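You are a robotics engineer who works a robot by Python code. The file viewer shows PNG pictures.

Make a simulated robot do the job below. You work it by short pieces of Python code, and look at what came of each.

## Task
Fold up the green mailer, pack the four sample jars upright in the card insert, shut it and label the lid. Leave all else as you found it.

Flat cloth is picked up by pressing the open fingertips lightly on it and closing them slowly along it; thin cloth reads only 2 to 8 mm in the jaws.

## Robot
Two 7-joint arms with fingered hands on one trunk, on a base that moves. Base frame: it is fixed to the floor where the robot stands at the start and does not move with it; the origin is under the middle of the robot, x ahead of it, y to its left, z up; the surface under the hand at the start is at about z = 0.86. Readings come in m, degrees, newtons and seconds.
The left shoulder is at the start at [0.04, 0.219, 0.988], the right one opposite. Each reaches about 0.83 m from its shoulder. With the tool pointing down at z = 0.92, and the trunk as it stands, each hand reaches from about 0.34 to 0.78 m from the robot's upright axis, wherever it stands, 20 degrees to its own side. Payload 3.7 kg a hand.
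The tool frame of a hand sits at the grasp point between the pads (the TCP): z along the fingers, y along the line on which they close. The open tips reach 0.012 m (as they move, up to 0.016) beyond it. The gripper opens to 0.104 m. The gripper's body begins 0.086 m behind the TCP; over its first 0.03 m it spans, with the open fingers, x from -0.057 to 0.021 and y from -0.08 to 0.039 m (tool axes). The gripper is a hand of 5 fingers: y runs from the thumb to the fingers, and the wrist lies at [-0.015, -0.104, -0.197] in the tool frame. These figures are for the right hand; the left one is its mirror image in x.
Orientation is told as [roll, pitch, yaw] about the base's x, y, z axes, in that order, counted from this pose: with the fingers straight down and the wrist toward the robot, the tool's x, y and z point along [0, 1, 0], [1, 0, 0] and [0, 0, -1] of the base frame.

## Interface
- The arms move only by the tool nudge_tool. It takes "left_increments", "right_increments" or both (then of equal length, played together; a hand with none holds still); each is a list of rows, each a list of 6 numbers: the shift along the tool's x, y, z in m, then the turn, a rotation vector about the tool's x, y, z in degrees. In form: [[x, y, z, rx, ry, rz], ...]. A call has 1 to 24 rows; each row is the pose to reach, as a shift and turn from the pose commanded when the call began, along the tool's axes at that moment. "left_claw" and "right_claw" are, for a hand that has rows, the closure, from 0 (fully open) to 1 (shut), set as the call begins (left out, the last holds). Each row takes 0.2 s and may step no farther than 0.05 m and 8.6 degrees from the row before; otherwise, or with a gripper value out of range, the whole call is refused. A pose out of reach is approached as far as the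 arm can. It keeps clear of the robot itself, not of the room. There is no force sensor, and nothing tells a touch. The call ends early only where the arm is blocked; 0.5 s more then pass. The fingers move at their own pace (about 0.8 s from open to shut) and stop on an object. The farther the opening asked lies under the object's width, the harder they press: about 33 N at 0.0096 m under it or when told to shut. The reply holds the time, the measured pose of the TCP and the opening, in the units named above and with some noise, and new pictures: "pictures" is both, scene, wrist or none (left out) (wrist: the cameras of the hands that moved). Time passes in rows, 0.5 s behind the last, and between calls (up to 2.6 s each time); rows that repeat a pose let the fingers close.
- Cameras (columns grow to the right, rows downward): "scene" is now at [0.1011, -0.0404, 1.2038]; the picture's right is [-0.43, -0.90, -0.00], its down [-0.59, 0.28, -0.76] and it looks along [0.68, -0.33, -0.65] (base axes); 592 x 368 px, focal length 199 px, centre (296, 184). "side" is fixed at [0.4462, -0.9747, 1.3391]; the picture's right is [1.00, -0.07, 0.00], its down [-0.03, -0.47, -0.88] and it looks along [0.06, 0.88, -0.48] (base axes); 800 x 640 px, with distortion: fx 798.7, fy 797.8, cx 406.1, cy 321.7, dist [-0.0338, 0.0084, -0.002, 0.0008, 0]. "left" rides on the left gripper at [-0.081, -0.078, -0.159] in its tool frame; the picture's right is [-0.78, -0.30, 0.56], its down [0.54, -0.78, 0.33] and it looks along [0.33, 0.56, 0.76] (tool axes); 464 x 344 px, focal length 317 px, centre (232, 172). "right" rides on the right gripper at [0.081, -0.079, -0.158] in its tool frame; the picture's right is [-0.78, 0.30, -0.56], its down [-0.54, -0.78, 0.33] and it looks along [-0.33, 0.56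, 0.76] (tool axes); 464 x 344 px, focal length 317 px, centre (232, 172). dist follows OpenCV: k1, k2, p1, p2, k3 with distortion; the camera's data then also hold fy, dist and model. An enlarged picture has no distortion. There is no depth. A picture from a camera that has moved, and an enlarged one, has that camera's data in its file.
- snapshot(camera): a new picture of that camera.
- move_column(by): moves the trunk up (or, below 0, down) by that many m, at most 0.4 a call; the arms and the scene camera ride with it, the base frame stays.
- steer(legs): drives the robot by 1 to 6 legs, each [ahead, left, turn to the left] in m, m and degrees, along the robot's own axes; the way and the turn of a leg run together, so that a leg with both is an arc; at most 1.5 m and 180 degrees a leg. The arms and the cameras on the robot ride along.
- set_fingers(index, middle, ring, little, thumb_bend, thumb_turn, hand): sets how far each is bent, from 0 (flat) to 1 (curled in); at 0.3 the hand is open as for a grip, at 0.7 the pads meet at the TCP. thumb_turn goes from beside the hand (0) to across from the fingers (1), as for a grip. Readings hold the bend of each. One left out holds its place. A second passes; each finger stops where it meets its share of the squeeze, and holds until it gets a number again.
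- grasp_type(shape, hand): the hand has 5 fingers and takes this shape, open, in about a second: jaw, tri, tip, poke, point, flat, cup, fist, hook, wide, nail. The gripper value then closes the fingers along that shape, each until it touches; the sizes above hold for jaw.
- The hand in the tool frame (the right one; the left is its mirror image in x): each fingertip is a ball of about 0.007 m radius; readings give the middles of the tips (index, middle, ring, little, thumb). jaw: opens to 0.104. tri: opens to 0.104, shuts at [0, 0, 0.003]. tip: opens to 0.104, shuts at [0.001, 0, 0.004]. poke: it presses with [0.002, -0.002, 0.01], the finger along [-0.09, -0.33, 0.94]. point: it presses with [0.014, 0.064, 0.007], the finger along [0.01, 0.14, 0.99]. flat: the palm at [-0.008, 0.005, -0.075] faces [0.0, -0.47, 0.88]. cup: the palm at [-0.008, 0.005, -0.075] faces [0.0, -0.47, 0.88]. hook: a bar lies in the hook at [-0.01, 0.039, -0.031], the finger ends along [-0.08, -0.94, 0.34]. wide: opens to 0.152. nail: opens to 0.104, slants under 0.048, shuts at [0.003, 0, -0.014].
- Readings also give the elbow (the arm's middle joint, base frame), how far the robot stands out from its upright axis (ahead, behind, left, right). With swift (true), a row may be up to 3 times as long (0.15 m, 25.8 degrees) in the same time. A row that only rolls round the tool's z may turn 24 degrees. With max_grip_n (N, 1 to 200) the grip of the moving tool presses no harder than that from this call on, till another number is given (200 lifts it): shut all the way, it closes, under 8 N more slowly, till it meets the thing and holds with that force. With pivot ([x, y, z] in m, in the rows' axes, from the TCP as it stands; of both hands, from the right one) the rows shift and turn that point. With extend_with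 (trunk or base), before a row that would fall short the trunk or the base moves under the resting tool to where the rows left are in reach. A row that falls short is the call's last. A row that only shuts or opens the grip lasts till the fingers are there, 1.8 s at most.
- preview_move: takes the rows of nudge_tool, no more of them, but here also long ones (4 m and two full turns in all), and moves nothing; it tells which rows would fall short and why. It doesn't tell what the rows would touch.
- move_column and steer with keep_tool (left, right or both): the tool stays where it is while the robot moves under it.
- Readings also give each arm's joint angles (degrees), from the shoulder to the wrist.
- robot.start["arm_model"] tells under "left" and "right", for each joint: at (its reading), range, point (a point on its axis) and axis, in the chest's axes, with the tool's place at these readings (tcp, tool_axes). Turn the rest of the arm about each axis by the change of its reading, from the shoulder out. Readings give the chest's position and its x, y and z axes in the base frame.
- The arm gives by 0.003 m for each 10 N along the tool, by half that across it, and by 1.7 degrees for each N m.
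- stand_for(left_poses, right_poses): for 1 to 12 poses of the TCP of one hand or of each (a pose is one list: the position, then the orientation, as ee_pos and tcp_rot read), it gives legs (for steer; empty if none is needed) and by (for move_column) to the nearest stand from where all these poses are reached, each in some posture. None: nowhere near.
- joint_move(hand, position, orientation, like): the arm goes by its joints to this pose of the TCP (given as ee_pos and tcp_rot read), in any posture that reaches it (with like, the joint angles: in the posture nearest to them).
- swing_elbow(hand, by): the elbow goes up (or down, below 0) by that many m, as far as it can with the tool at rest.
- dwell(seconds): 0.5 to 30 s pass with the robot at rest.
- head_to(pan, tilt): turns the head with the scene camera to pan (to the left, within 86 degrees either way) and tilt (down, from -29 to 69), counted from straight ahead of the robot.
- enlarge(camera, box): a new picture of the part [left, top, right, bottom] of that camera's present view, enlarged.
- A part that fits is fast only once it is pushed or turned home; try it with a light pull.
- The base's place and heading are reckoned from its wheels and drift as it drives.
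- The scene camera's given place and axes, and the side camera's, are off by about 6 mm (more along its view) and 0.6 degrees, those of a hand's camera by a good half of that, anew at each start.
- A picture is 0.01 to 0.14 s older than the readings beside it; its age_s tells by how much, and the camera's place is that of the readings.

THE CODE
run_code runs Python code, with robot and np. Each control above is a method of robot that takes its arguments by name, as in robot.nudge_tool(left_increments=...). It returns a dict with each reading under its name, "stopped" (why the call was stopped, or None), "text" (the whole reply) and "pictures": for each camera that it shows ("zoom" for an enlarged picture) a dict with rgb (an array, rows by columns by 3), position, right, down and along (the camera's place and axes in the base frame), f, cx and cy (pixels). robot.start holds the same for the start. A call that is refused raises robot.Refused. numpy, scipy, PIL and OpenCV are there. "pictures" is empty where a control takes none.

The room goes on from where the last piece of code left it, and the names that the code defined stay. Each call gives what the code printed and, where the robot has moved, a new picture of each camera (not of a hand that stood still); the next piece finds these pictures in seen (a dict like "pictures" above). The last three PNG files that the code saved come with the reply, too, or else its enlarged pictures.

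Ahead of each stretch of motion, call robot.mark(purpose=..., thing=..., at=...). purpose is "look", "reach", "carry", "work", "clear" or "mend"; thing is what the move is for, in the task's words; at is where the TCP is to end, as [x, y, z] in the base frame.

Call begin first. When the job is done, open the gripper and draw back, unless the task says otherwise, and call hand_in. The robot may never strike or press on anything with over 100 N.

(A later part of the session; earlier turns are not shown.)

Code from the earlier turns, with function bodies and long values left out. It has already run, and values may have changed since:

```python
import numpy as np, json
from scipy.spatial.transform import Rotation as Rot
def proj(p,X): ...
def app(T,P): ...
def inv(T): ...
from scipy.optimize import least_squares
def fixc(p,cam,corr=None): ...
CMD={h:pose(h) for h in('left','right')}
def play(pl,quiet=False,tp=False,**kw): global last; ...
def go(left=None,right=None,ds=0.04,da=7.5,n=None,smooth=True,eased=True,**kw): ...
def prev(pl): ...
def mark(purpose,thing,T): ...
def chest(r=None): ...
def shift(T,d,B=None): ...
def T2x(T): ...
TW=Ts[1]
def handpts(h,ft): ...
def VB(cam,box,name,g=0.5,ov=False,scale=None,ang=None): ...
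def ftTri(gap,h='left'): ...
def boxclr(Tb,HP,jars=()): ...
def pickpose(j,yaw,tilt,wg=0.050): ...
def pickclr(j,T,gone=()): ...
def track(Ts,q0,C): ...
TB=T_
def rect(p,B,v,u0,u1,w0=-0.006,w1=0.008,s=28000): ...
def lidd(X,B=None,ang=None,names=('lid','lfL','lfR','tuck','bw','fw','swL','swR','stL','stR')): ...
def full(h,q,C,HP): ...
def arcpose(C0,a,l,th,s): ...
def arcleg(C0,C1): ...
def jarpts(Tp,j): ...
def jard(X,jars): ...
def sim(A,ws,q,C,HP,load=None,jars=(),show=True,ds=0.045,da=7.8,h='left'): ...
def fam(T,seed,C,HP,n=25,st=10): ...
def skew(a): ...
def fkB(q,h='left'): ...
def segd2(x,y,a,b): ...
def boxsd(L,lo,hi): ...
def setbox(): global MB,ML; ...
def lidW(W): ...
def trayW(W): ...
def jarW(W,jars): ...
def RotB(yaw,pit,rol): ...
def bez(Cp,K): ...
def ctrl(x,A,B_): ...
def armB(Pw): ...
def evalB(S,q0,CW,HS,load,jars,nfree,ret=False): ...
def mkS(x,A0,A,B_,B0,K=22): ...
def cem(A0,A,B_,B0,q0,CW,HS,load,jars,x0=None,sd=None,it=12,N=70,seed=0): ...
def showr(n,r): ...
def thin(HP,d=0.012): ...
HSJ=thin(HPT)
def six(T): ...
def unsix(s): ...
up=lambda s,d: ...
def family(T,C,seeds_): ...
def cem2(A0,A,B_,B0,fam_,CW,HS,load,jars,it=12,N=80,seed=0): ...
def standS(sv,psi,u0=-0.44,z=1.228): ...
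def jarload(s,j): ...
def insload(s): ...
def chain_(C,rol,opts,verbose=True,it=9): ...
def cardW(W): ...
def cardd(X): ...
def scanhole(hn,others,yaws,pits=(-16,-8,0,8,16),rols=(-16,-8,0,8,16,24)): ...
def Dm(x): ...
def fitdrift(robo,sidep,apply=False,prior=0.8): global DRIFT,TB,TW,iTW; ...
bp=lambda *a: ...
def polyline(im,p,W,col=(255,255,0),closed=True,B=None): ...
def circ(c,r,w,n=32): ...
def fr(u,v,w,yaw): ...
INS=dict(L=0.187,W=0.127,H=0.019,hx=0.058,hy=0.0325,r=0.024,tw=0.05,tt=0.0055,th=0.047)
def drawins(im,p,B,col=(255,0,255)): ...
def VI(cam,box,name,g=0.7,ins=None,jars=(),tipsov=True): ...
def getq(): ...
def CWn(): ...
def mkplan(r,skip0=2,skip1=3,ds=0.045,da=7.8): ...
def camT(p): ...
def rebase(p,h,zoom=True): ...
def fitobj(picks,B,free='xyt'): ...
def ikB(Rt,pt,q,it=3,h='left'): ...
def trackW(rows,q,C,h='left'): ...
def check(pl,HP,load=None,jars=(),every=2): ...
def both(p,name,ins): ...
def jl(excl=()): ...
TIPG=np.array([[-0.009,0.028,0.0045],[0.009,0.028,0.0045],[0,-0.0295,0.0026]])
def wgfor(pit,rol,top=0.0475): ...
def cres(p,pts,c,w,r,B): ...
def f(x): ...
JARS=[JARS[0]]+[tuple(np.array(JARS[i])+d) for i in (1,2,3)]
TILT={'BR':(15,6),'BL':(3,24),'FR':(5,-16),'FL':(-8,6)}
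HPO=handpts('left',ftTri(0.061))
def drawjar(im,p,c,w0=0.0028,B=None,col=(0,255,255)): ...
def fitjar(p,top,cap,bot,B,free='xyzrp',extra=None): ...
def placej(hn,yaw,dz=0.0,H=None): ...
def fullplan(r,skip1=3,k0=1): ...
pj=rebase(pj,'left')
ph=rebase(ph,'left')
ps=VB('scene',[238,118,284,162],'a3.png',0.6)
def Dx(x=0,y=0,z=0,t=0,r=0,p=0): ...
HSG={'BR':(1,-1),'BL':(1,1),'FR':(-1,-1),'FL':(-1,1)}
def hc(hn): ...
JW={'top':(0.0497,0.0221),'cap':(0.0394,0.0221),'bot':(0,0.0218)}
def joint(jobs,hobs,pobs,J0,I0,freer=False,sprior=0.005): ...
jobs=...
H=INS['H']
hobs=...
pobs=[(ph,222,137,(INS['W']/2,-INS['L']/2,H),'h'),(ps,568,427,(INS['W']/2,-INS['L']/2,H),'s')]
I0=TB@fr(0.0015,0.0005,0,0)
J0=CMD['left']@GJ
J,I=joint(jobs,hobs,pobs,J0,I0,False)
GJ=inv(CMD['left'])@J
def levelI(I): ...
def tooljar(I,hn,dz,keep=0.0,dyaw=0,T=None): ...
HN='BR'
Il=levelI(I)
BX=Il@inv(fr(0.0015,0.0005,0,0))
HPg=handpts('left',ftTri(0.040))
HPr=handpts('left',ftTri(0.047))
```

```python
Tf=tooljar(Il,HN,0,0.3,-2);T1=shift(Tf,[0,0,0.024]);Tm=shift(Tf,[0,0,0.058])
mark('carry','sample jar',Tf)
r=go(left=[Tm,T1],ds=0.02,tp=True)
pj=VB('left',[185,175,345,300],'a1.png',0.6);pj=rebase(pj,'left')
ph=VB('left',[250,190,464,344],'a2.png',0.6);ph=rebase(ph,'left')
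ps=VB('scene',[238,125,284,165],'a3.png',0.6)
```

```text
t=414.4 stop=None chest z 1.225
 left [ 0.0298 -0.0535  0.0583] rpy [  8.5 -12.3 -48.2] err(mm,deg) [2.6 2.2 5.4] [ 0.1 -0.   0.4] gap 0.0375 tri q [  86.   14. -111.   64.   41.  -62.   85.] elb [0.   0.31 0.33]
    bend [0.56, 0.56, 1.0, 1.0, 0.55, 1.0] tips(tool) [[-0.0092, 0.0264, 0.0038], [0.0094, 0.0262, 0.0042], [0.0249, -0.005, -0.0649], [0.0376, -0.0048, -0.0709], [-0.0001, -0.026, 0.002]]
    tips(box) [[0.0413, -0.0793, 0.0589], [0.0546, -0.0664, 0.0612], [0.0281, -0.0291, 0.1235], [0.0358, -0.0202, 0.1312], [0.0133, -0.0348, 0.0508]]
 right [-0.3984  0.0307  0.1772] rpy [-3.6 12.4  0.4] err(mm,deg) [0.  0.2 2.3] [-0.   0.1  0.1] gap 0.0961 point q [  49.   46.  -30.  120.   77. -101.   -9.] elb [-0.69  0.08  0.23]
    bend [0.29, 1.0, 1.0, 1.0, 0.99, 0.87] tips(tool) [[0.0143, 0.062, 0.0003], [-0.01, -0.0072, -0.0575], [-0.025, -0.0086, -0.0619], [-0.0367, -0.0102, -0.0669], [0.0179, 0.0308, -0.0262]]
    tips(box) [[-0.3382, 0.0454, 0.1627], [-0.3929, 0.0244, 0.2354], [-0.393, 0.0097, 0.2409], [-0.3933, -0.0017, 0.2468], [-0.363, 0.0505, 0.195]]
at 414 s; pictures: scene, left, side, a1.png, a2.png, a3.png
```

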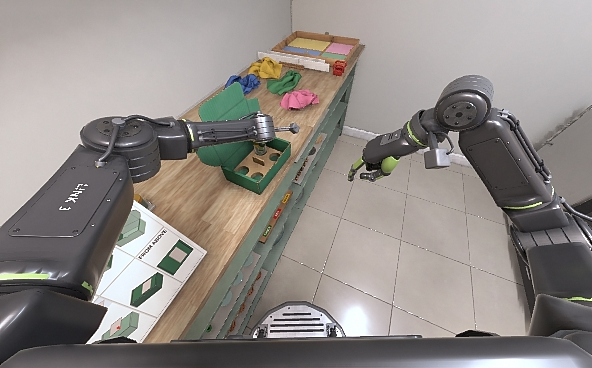

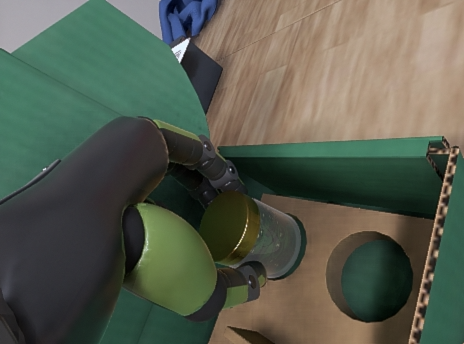

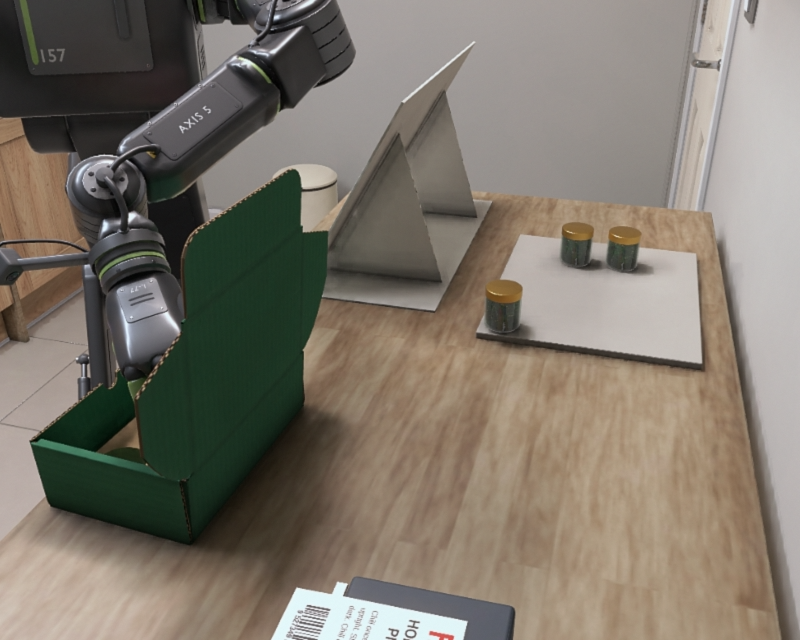

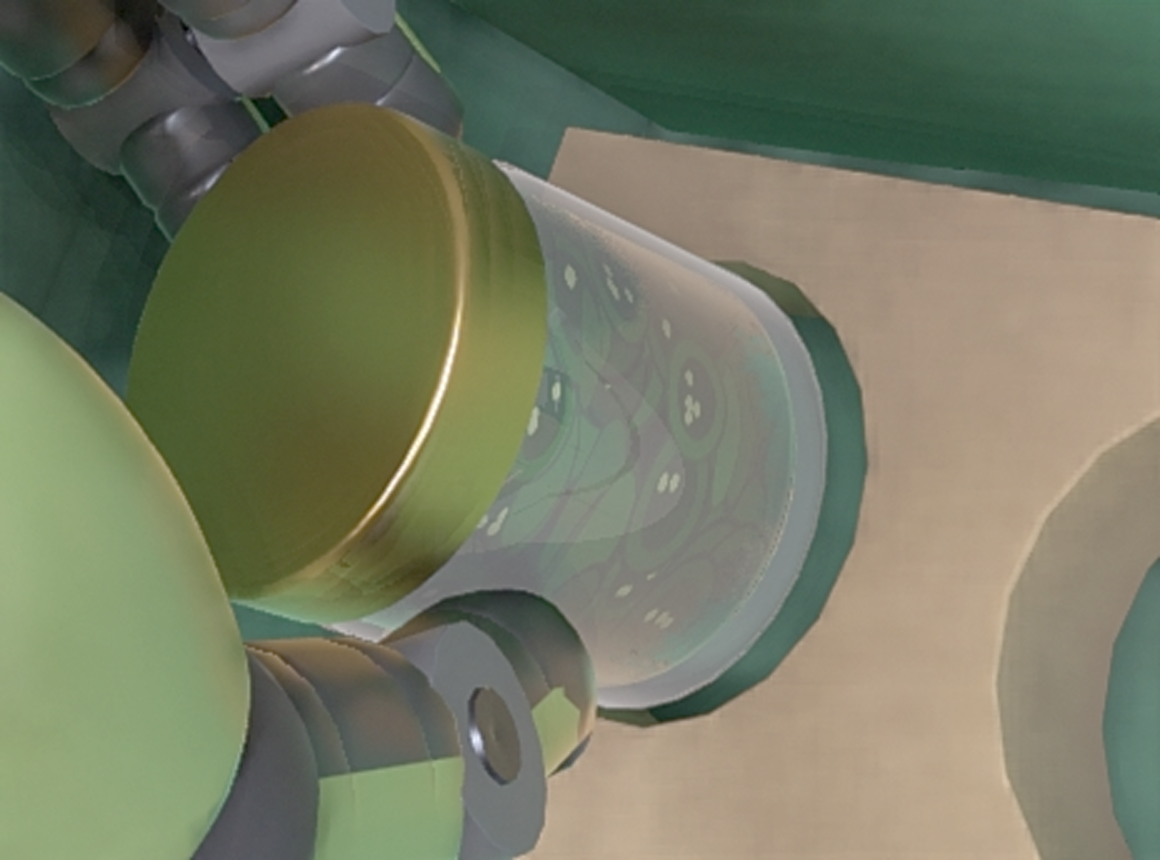

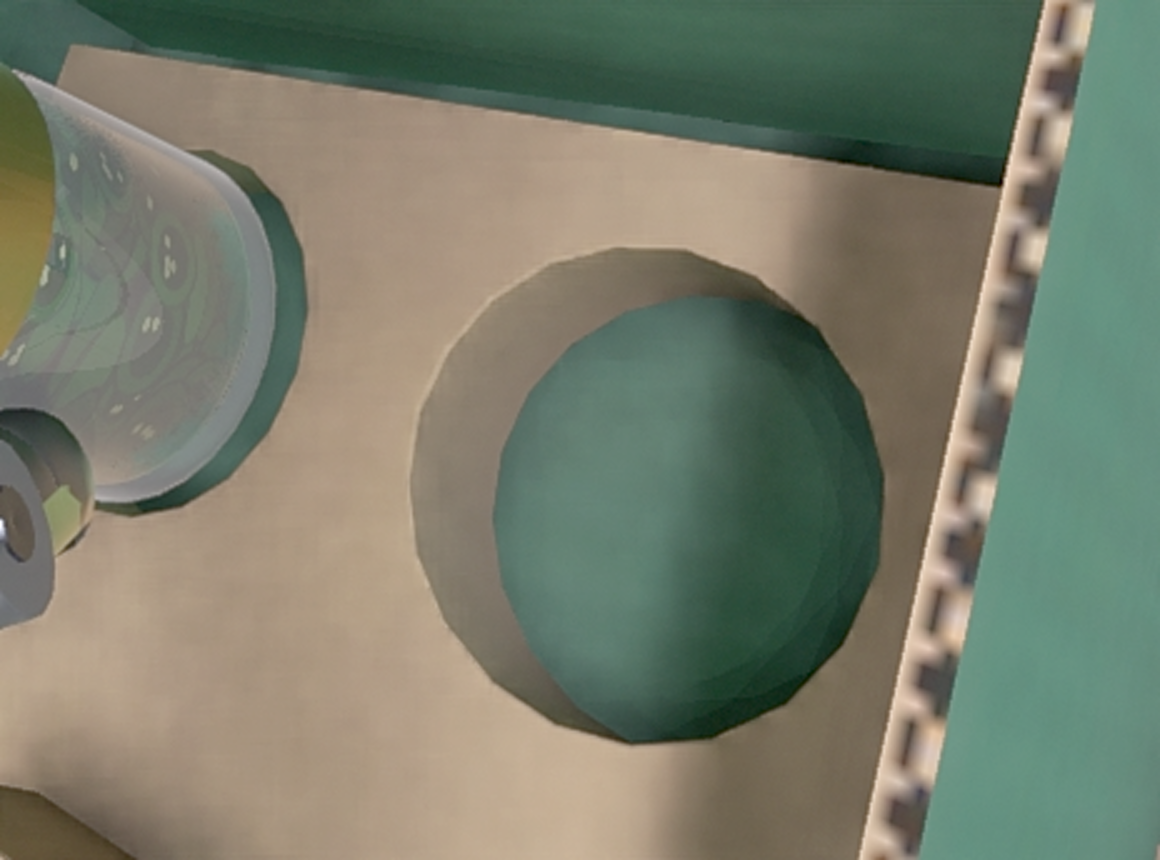

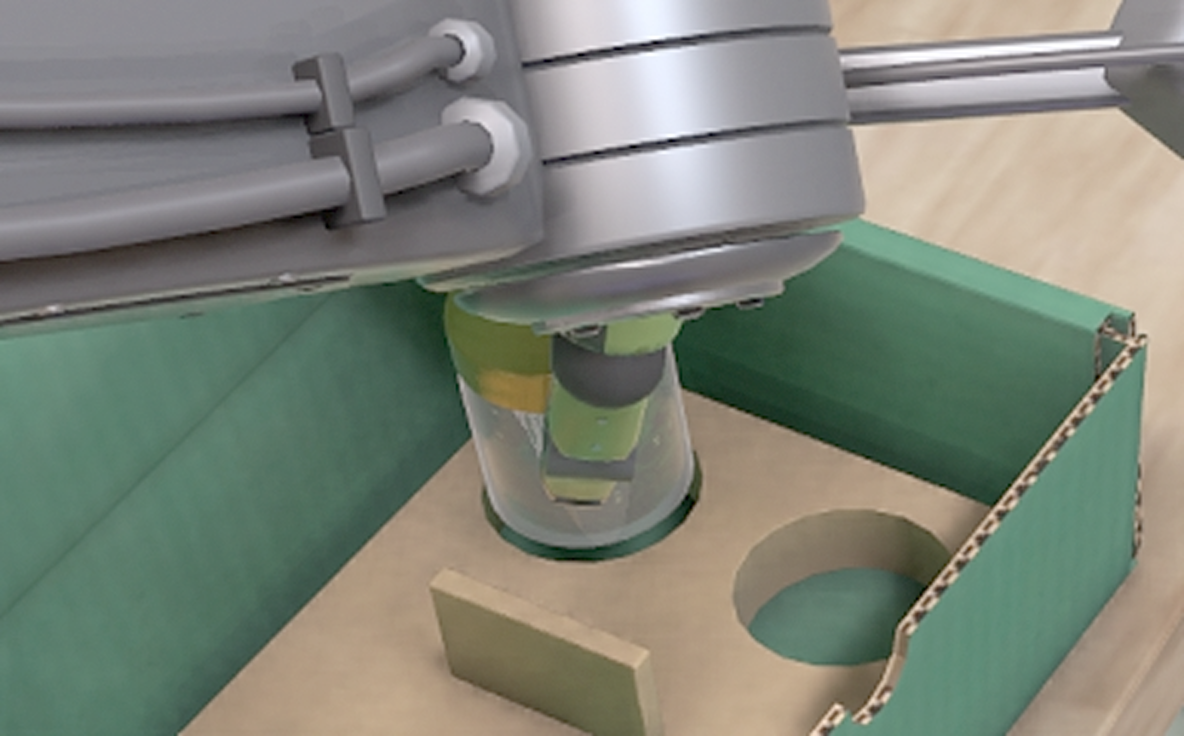

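```python
jobs=[(pj,'top',[(127,400),(145,300),(175,240),(230,160),(290,118),(350,103)],'h'),(pj,'cap',[(515,185),(545,270),(545,350),(520,450),(470,540),(410,597),(350,622)],'h'),(pj,'bot',[(775,305),(815,370),(828,450),(815,530),(775,615),(720,678),(660,706),(610,708)],'h'),
 (ps,'bot',[(490,500),(520,533),(570,548),(620,540),(665,518),(692,480)],'s')]
hobs=[(pj,'BR',H,[(745,262),(795,285),(835,325),(860,390),(868,462),(856,540),(822,615),(772,675),(712,713),(645,727)],'h'),
 (ph,'FR',H,[(411,485),(420,415),(448,352),(492,300),(548,265),(615,248),(688,250),(757,278),(820,328),(865,400),(885,480),(880,565),(845,645),(788,705),(715,738),(632,743),(555,724),(492,683),(445,625),(418,557)],'h'),
 (ph,'FR',0,[(494,520),(502,455),(528,392),(570,345),(627,311),(690,296),(505,585),(535,655)],'h'),
 (ps,'BR',H,[(482,497),(497,533),(540,556),(590,561),(640,549),(685,520),(702,485)],'s'),(ps,'FR',H,[(733,595),(752,548),(795,518),(845,509),(900,517),(945,548),(750,637),(790,659),(845,666)],'s')]
pobs=[(pj,568,127,(INS['W']/2,-INS['L']/2,H),'h')]
J,I=joint(jobs,hobs,pobs,CMD['left']@GJ,Il,False)
```

```text
jar [ 0.0001 -0.0007  0.0007  0.0539 -0.3745] ins [ 0.0006 -0.0008  0.0019 -0.3291] [-0.16 -0.65] r 0.0239 scene [ 0.0055 -0.0038  0.002 ] rms 0.20
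 jar in insert [ 0.0317 -0.0573  0.0223] axis [0.6 1.7]
at 414 s; pictures: none, as the robot has not moved
```

```python
C_=CMD['left'].copy()
r=play({'left':[shift(C_,[0.0007,-0.0008,-z]) for z in(0.003,0.010,0.017,0.0215,0.0228)]},tp=True)
pj=VB('left',[185,175,345,300],'a1.png',0.6);pj=rebase(pj,'left')
ph=VB('left',[250,170,464,344],'a2.png',0.6);ph=rebase(ph,'left')
ps=VB('scene',[238,125,284,165],'a3.png',0.6)
```

```text
t=415.7 stop=None chest z 1.224
 left [ 0.0292 -0.0547  0.0369] rpy [  8.5 -12.4 -48.2] err(mm,deg) [1.3 1.8 6.8] [-0.  -0.1  0.4] gap 0.0384 tri q [  83.   13. -111.   61.   40.  -61.   85.] elb [-0.01  0.31  0.32]
    bend [0.56, 0.56, 1.0, 1.0, 0.55, 1.0] tips(tool) [[-0.0092, 0.0264, 0.0038], [0.0094, 0.0262, 0.0042], [0.0249, -0.005, -0.0649], [0.0376, -0.0048, -0.0709], [-0.0001, -0.026, 0.002]]
    tips(box) [[0.0408, -0.0805, 0.0376], [0.054, -0.0677, 0.0398], [0.0274, -0.0302, 0.1021], [0.0351, -0.0213, 0.1098], [0.0127, -0.036, 0.0294]]
 right [-0.3988  0.031   0.1773] rpy [-3.6 12.3  0.4] err(mm,deg) [-0.4  0.5  2.4] [-0.   0.   0.1] gap 0.0961 point q [  49.   46.  -30.  120.   77. -101.   -9.] elb [-0.69  0.08  0.23]
    bend [0.29, 1.0, 1.0, 1.0, 0.99, 0.87] tips(tool) [[0.0143, 0.062, 0.0003], [-0.01, -0.0072, -0.0575], [-0.025, -0.0086, -0.0619], [-0.0367, -0.0102, -0.0669], [0.0179, 0.0308, -0.0262]]
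    tips(box) [[-0.3386, 0.0457, 0.1629], [-0.3934, 0.0247, 0.2355], [-0.3935, 0.01, 0.241], [-0.3938, -0.0014, 0.247], [-0.3635, 0.0508, 0.1952]]
at 416 s; pictures: scene, left, side, a1.png, a2.png, a3.png
```

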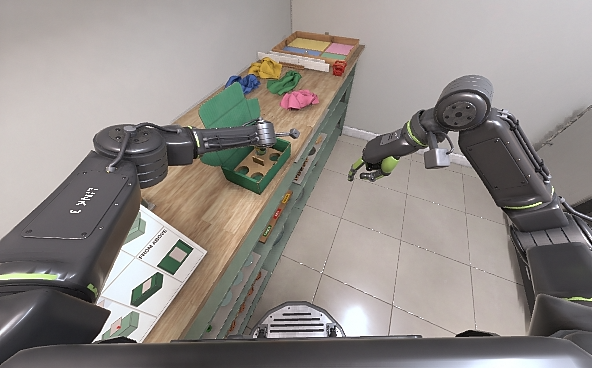

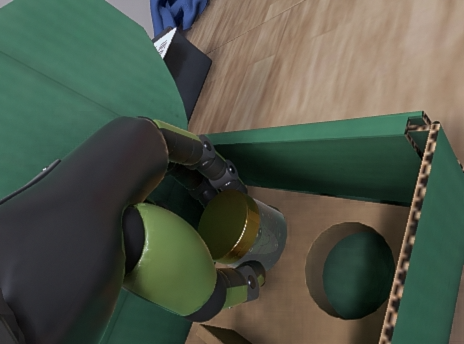

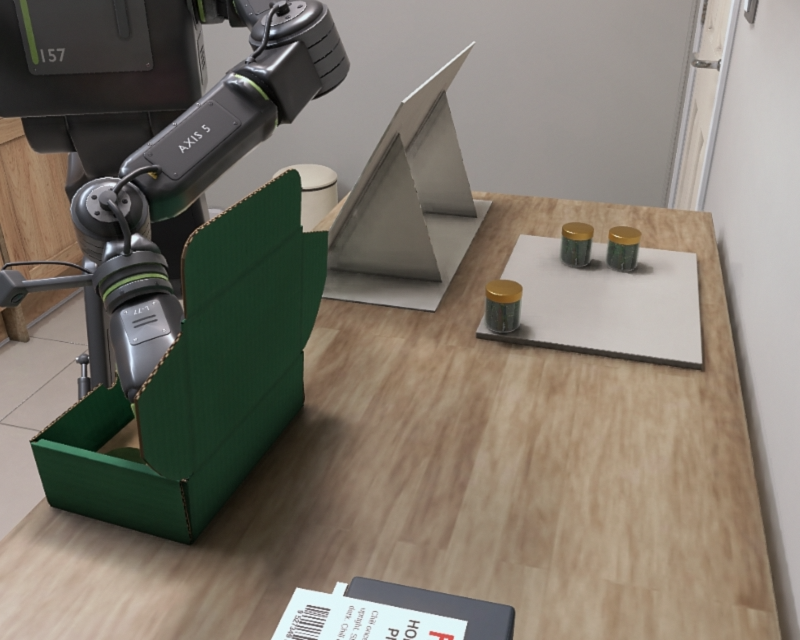

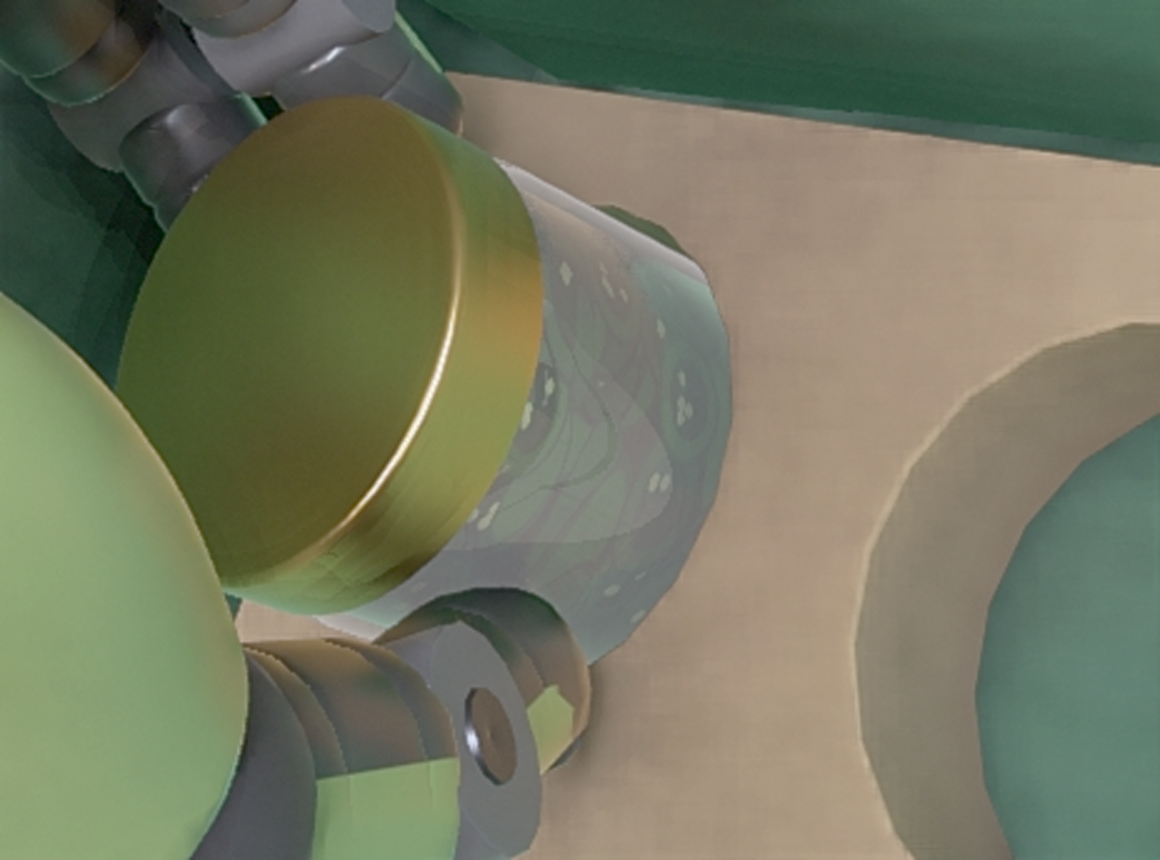

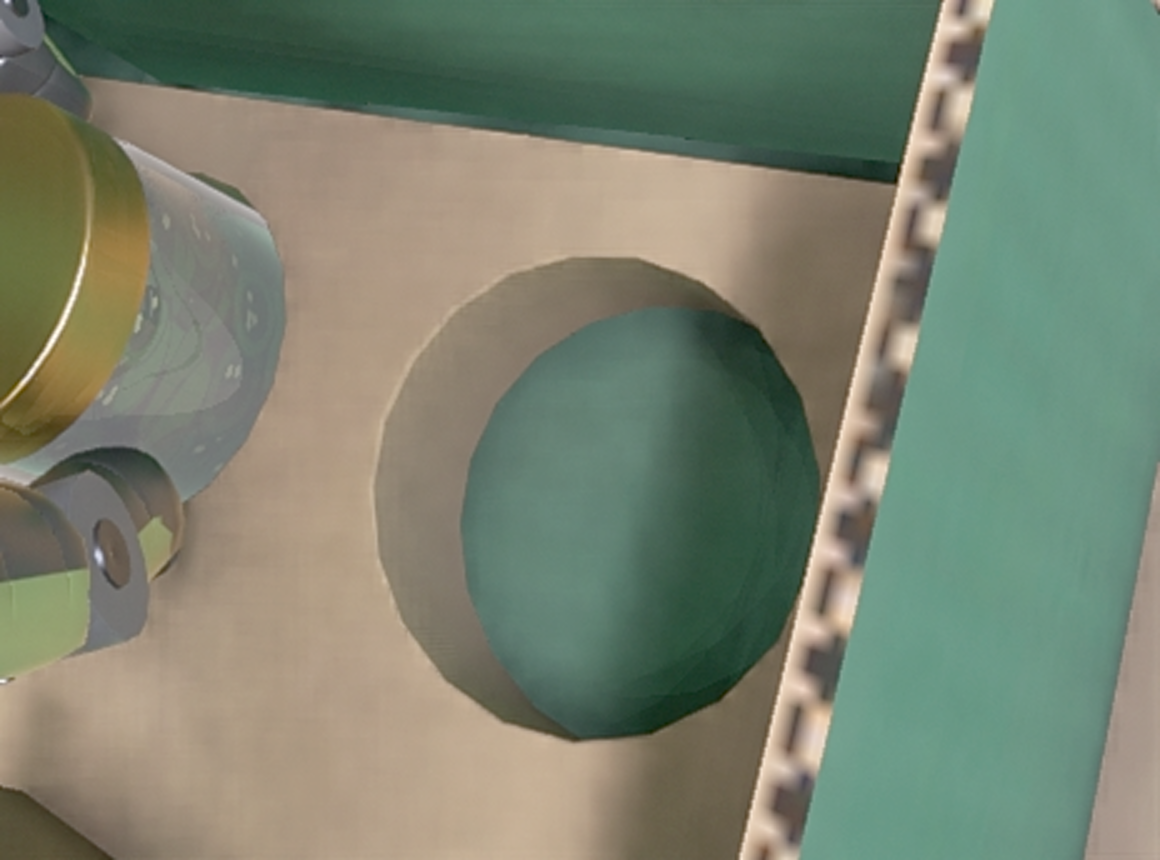

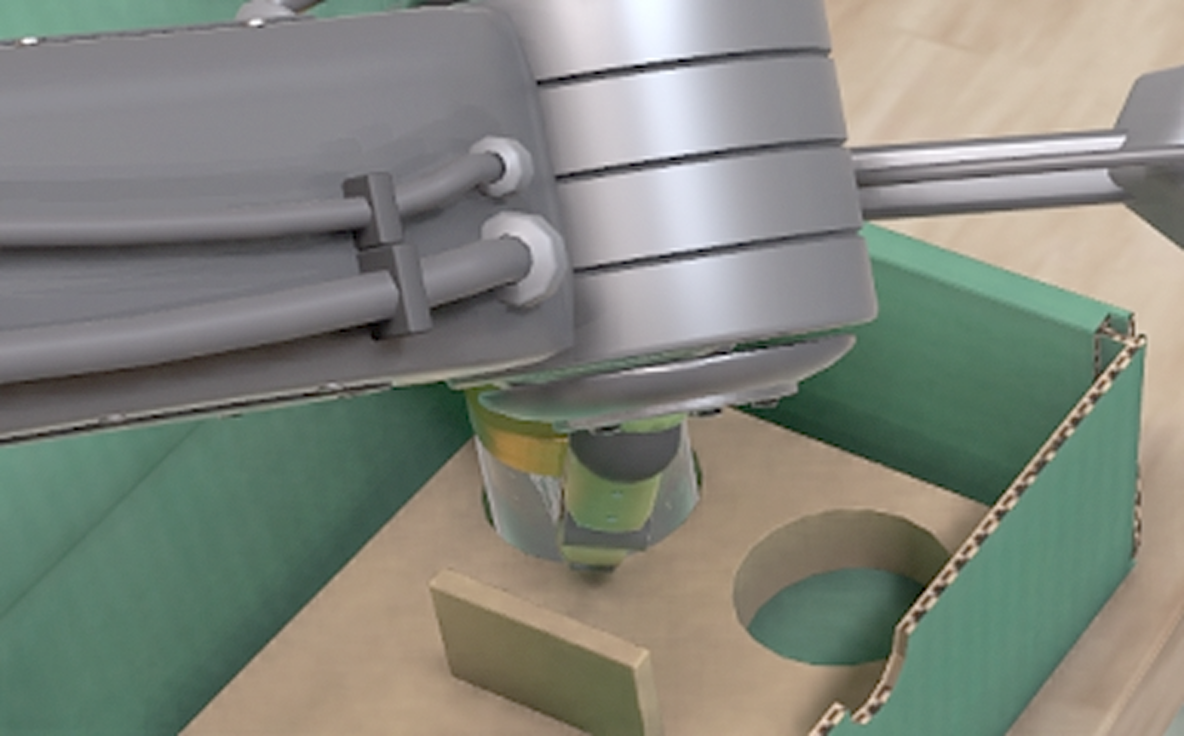

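```python
JARS[3]=None
A0=six(CMD['left']);A=up(A0,0.062)
def quick(j,hn,yw,tilt=None,it=4,N=40):
    tilt=tilt or TILT[hn];wg,lo=wgfor(*tilt,top=0.048);Tp=pickpose(j,yw,tilt,wg);B0=six(Tp)
    r=cem(A0,A,up(B0,0.04),B0,getq(),CWn(),HSJ,None,jl(),it=it,N=N);c=pickclr(j,Tp)
    f=full('left',r['q'],chest(),HPO);print('j%d %s yaw %d tilt %s'%(j+1,hn,yw,tilt),'end armC %d hC %d mg %d'%(f[0],f[2],f[4]),'nb %.0f %s'%(1e3*c[0],c[1]),'cost %.1f rows %.1f'%(r['cost'],r['rows']),np.round(r['q']).astype(int))
for hn,j,yws in [('BL',1,(35,50,65)),('BL',2,(25,40,55)),('FR',1,(50,65,80)),('FR',2,(40,55,70)),('FL',1,(45,60,75)),('FL',2,(40,55,70)),('FL',0,(-60,-45,-30)),('FR',0,(-85,-70,-55)),('BL',0,(-50,-30,-10))]:
    for yw in yws: quick(j,hn,yw)
```

```text
j2 BL yaw 35 tilt (3, 24) end armC 33 hC 109 mg 13 nb -4 jar3 cost 33.0 rows 20.6 [ 105   82 -134   85   61  -94  102]
j2 BL yaw 50 tilt (3, 24) end armC 43 hC 137 mg 13 nb 5 jar3 cost 36.4 rows 23.0 [ 103   77 -134   74   73  -96  108]
j2 BL yaw 65 tilt (3, 24) end armC 42 hC 145 mg 13 nb 16 jar3 cost 35.8 rows 21.8 [  99   72 -134   63   84  -99  113]
j3 BL yaw 25 tilt (3, 24) end armC 40 hC 152 mg 15 nb 5 jar2 cost 29.6 rows 20.8 [ 102   79 -132   73   59  -82   88]
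j3 BL yaw 40 tilt (3, 24) end armC 40 hC 182 mg 14 nb 15 jar2 cost 33.0 rows 23.3 [  98   72 -133   61   71  -86   93]
j3 BL yaw 55 tilt (3, 24) end armC 31 hC 202 mg 13 nb 24 jar2 cost 36.2 rows 21.8 [  92   64 -134   44   85  -89   95]
j2 FR yaw 50 tilt (5, -16) end armC -14 hC 40 mg 19 nb 13 jar3 cost 90.5 rows 24.4 [ 104  102 -128  109   36  -86  140]
j2 FR yaw 65 tilt (5, -16) end armC 3 hC 55 mg 19 nb 22 jar3 cost 77.6 rows 25.4 [ 102   95 -127  103   47  -93  153]
j2 FR yaw 80 tilt (5, -16) end armC 17 hC 77 mg 8 nb 32 jar3 cost 71.5 rows 26.0 [ 101   88 -128   95   58  -97  164]
j3 FR yaw 40 tilt (5, -16) end armC 3 hC 93 mg 27 nb 8 jar2 cost 60.3 rows 25.5 [  95  100 -120   96   38  -69  128]
j3 FR yaw 55 tilt (5, -16) end armC 11 hC 103 mg 17 nb 19 jar2 cost 51.8 rows 23.5 [ 105   94 -130   91   44  -80  138]
j3 FR yaw 70 tilt (5, -16) end armC 28 hC 122 mg 14 nb 15 jar2 cost 39.3 rows 24.2 [ 105   86 -133   84   54  -86  149]
j2 FL yaw 45 tilt (-8, 6) end armC 18 hC 110 mg 26 nb 6 jar3 cost 46.5 rows 23.7 [ 103   96 -121   91   62  -87  109]
j2 FL yaw 60 tilt (-8, 6) end armC 24 hC 127 mg 20 nb 18 jar3 cost 42.6 rows 21.3 [ 108   92 -127   85   68  -91  121]
j2 FL yaw 75 tilt (-8, 6) end armC 33 hC 145 mg 19 nb 29 jar3 cost 39.8 rows 23.1 [ 107   89 -128   80   76  -93  131]
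j3 FL yaw 40 tilt (-8, 6) end armC 34 hC 169 mg 20 nb 15 jar2 cost 29.6 rows 21.9 [ 106   88 -127   73   67  -77   96]
j3 FL yaw 55 tilt (-8, 6) end armC 38 hC 185 mg 20 nb 24 jar2 cost 28.0 rows 21.1 [ 103   84 -127   67   74  -81  107]
j3 FL yaw 70 tilt (-8, 6) end armC 41 hC 203 mg 18 nb 33 jar2 cost 32.1 rows 23.6 [ 102   79 -129   59   82  -85  116]
j1 FL yaw -60 tilt (-8, 6) end armC 27 hC 26 mg 28 nb 13 card cost 26.3 rows 16.1 [  99   82 -119   98   67  -46   31]
j1 FL yaw -45 tilt (-8, 6) end armC 22 hC 29 mg 27 nb 26 card cost 30.8 rows 16.1 [  99   80 -120   99   60  -53   52]
j1 FL yaw -30 tilt (-8, 6) end armC 15 hC 19 mg 26 nb 16 card cost 37.4 rows 16.4 [  99   77 -121   99   57  -61   70]
j1 FR yaw -85 tilt (5, -16) end armC 28 hC 77 mg 17 nb 63 card cost 27.8 rows 17.5 [  86   83 -113   75  147  -42  -56]
j1 FR yaw -70 tilt (5, -16) end armC 22 hC 55 mg 33 nb 39 card cost 32.9 rows 17.2 [  88   88 -114   86  131  -27  -31]
j1 FR yaw -55 tilt (5, -16) end armC 14 hC 38 mg 31 nb 20 card cost 41.1 rows 17.2 [  90   91 -116   96   92  -19   17]
j1 BL yaw -50 tilt (3, 24) end armC -29 hC -21 mg 24 nb -45 card cost 129.8 rows 17.8 [  96   77 -123  110   30  -64   67]
j1 BL yaw -30 tilt (3, 24) end armC -34 hC -5 mg 26 nb -10 card cost 102.0 rows 16.0 [  94   68 -121  104   38  -78   81]
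j1 BL yaw -10 tilt (3, 24) end armC -26 hC 40 mg 20 nb 34 card cost 75.4 rows 16.7 [  98   59 -127   95   52  -86   95]
at 416 s; pictures: none, as the robot has not moved
```

```python
def bestcem(name,*a,n=3,**k):
    best=None
    for sd in range(n):
        r=cem(*a,it=14,N=70,seed=sd,**k);showr(name,r)
        if best is None or r['cost']<best['cost']: best=r
    return best
j,HN,yw=1,'BL',62
wg,lo=wgfor(*TILT[HN],top=0.048);Tp=pickpose(j,yw,TILT[HN],wg);B0=six(Tp);print(wg,lo)
Cs=CMD['left'].copy()
pl0={'left':[shift(Cs,d) for d in ([0,0,0.0005],[0,0,0.008],[0,0,0.026],[-0.004,0.004,0.052])]}
A=six(pl0['left'][-1])
rg=bestcem('go',A0,A,up(B0,0.04),B0,getq(),CWn(),HSJ,None,jl())
CMD['left']=pl0['left'][-1];plg=fullplan(rg,k0=3);CMD['left']=Cs
check({'left':pl0['left']+plg['left']},HPO,None,jl(),every=3);print(len(plg['left']))
BX=I@inv(fr(0.0015,0.0005,0,0))
print([round(1e3*boxclr(inv(BX)@T,handpts('left',ftTri(0.05)))[0],1) for T in pl0['left']+plg['left'][:5]])
```

```text
0.04424742041642994 0.04068877395643638
go      cost 36.3 rows 21.4 aC 39 aL 49 hC -2/19 mg 9 E 0.0 rate 8 J4 104 J6 60 top 0.30 q [  97   73 -129   65   80  -99  112]
go      cost 36.7 rows 22.3 aC 40 aL 49 hC -2/39 mg 9 E 0.0 rate 9 J4 100 J6 60 top 0.31 q [  98   73 -130   65   81  -99  112]
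go      cost 36.5 rows 21.4 aC 39 aL 49 hC -2/16 mg 9 E 0.0 rate 8 J4 105 J6 60 top 0.28 q [  97   73 -129   65   80  -99  112]
[ -0.036  -0.1     0.031 -53.086  12.332   8.447] [  83   13 -111   60   39  -60   85] [ 65  57 277   1  36 365 999 999 999] e0
[ -0.04   -0.096   0.082 -53.086  12.332   8.447] [  88   15 -109   67   42  -65   83] [ 69  92 287  14  38 373 999 999 999] e0
[ -0.037  -0.042   0.178 -50.253  11.824   9.292] [ 100   25 -106   86   49  -79   83] [ 92 109 279  23  36 363 999 999 999] e0
[ -0.013   0.046   0.276 -42.59   10.509  11.478] [ 114   34 -106  100   61  -93   84] [140 167 234  18  22 344 999 999 999] e0
[  0.067   0.139   0.275 -22.86    8.028  15.613] [ 123   43 -118  104   69 -101   91] [147 155 139  90  14 253 999 999 999] e0
[ 0.143  0.211  0.199 -0.179  6.129 18.768] [ 117   50 -125   98   68 -104  101] [ 96 113  86  53  11 138 999 999 999] e0
[ 0.202  0.295  0.136 22.802  4.714 21.107] [ 110   59 -127   88   70 -105  108] [ 48 131  75 131  10  66 999 999 999] e0
[ 0.247  0.399  0.099 45.929  3.614 22.96 ] [ 105   68 -128   77   74 -106  111] [ 58 210 105 212   9  48 999 999 999] e0
[ 0.27   0.486  0.087 62.     3.    24.   ] [ 104   76 -129   68   77 -106  110] [ 47 303 160 306   9  22 999 999 999] e0
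25 rows; min armC,armB,hC,hB,mg,hJ,ldC,ldB,ldJ [ 47  57  74   1   9  22 999 999 999]
21
[np.float64(2.2), np.float64(2.7), np.float64(4.1), np.float64(10.2), np.float64(12.2), np.float64(16.3), np.float64(18.9), np.float64(19.4), np.float64(17.1)]
at 416 s; pictures: none, as the robot has not moved
```

```python
rg=cem(A0,A,up(B0,0.04),B0,getq(),CWn(),HSJ,None,jl(),it=14,N=70,seed=1);showr('go',rg)
CMD['left']=pl0['left'][-1];plg=fullplan(rg,k0=3);CMD['left']=Cs
check({'left':pl0['left']+plg['left']},HPO,None,jl(),every=3);print(len(plg['left']))
prev({'left':(pl0['left']+plg['left'])[-24:]})
```

```text
go      cost 36.7 rows 22.3 aC 40 aL 49 hC -2/39 mg 9 E 0.0 rate 9 J4 100 J6 60 top 0.31 q [  98   73 -130   65   81  -99  112]
[ -0.036  -0.1     0.031 -53.086  12.332   8.447] [  83   13 -111   60   39  -60   85] [ 65  57 277   1  36 365 999 999 999] e0
[ -0.04   -0.096   0.082 -53.086  12.332   8.447] [  88   15 -109   67   42  -65   83] [ 69  92 287  14  38 373 999 999 999] e0
[ -0.068  -0.057   0.179 -52.719  11.868   9.219] [  99   20 -106   84   49  -78   83] [ 99 135 303  54  37 391 999 999 999] e0
[ -0.079   0.02    0.285 -46.723  10.492  11.507] [ 115   25 -104   98   64  -94   86] [160 211 283  81  21 403 999 999 999] e0
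[  0.012   0.104   0.299 -26.149   8.227  15.251] [ 125   34 -116  100   74 -101   92] [172 184 186  50  14 310 999 999 999] e0
[ 0.115  0.171  0.246 -4.213  6.579 18.007] [ 122   43 -124   94   74 -104   98] [142 118 112  89  11 199 999 999 999] e0
[ 0.199  0.251  0.182 18.271  5.19  20.304] [ 114   52 -128   83   73 -106  102] [ 87 122 105 107   9 113 999 999 999] e0
[ 0.256  0.356  0.126 41.021  3.987 22.338] [ 107   62 -129   72   75 -105  106] [ 70 196 116 199  10  75 999 999 999] e0
[ 0.271  0.471  0.092 60.005  3.088 23.851] [ 105   74 -129   68   77 -106  110] [ 50 292 161 294   9  23 999 999 999] e0
[ 0.27   0.486  0.087 62.     3.    24.   ] [ 105   76 -130   68   77 -106  110] [ 48 303 160 306   9  22 999 999 999] e0
26 rows; min armC,armB,hC,hB,mg,hJ,ldC,ldB,ldJ [ 48  57 101   1   9  22 999 999 999]
22
24 rows; every row is in reach
left fingertips at the last pose, as now bent (base frame): [[0.789, 0.078, 0.945], [0.777, 0.09, 0.953], [0.762, 0.056, 1.02], [0.756, 0.062, 1.031], [0.746, 0.047, 0.947]]
at 416 s; pictures: scene, side
```

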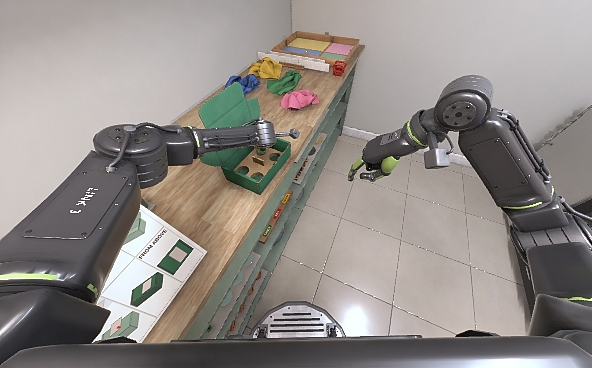

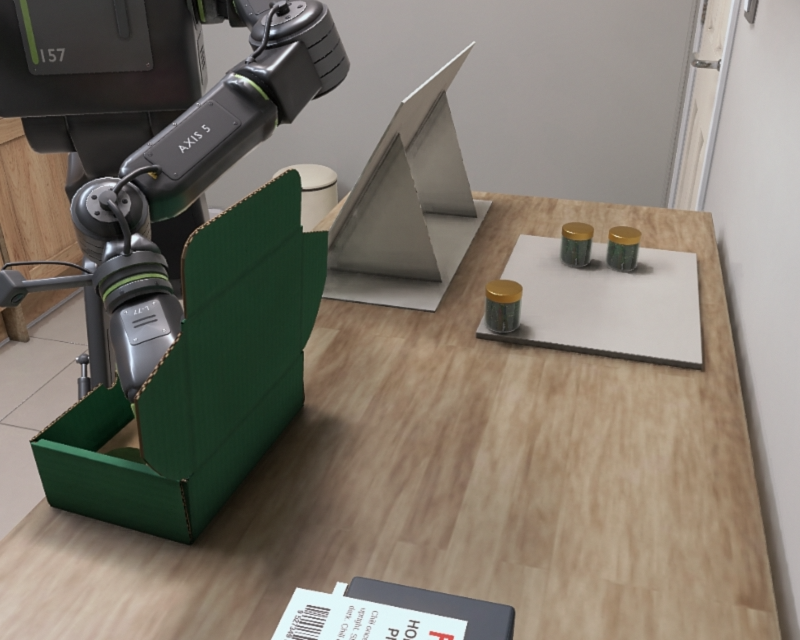

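```python
mark('clear','sample jar',pl0['left'][-1])
r=play(pl0,left_claw=0.52)
mark('reach','sample jar',Tp)
r=play(plg,left_claw=0.40,tp=True)
def jarlook(j,name='a3.png',m=0.034,g=0.8):
    p0=fixc(robot.snapshot(camera='left')['pictures']['left'],'left')
    X=app(TW,np.array([[JARS[j][0]+a*m,JARS[j][1]+b*m,w] for a in(-1,1) for b in(-1,1) for w in(0,0.055)]));uv=proj(p0,X)
    lo=np.maximum(uv.min(0),0);hi=np.minimum(uv.max(0),[464,344]);p=VB('left',[*lo,*hi],name,g);return rebase(p,'left')
p3r=jarlook(j)
p1=VB('scene',[222,130,296,196],'a1.png',0.7)
p2=VI('side',[520,170,680,300],'a2.png',0.8)
```

```text
t=417.6 stop=None chest z 1.224
 left [ 0.0267 -0.0494  0.0855] rpy [  8.5 -12.4 -48.2] err(mm,deg) [2.8 3.1 3.4] [-0.  -0.1  0.4] gap 0.0506 tri q [  89.   16. -110.   68.   43.  -65.   84.] elb [0.01 0.31 0.35]
 right [-0.3986  0.031   0.1773] rpy [-3.4 12.3  0.4] err(mm,deg) [-0.2  0.4  2.4] [0.2 0.  0.1] gap 0.0961 point q [  49.   46.  -30.  120.   77. -101.   -9.] elb [-0.69  0.08  0.23]
t=423.0 stop=None chest z 1.222
 left [0.2845 0.5537 0.0907] rpy [23.9 -2.7 66.6] err(mm,deg) [-2.   2.1  3.7] [-0.3  0.   0.1] gap 0.0611 tri q [ 104.   78. -126.   70.   75. -108.  110.] elb [0.11 0.63 0.37]
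    bend [0.46, 0.46, 0.95, 0.96, 0.47, 0.99] tips(tool) [[-0.0095, 0.0376, 0.0038], [0.0087, 0.0382, 0.0042], [0.025, -0.0069, -0.056], [0.0358, -0.0077, -0.0621], [-0.0002, -0.0393, 0.0031]]
    tips(box) [[0.3061, 0.5857, 0.0852], [0.2908, 0.5926, 0.0922], [0.2805, 0.5448, 0.1516], [0.2732, 0.5466, 0.1615], [0.268, 0.5183, 0.0859]]
 right [-0.3973  0.0319  0.1761] rpy [-3.6 12.3  0.3] err(mm,deg) [1.1 1.4 1.2] [-0.  0. -0.] gap 0.0961 point q [  49.   46.  -30.  119.   77. -101.   -9.] elb [-0.7   0.08  0.22]
    bend [0.29, 1.0, 1.0, 1.0, 0.99, 0.87] tips(tool) [[0.0143, 0.062, 0.0003], [-0.01, -0.0072, -0.0575], [-0.025, -0.0086, -0.0619], [-0.0367, -0.0102, -0.0669], [0.0179, 0.0308, -0.0262]]
    tips(box) [[-0.3371, 0.0465, 0.1617], [-0.392, 0.0256, 0.2343], [-0.3921, 0.0109, 0.2398], [-0.3924, -0.0005, 0.2458], [-0.362, 0.0516, 0.194]]
at 423 s; pictures: scene, left, side, a3.png, a1.png, a2.png
```

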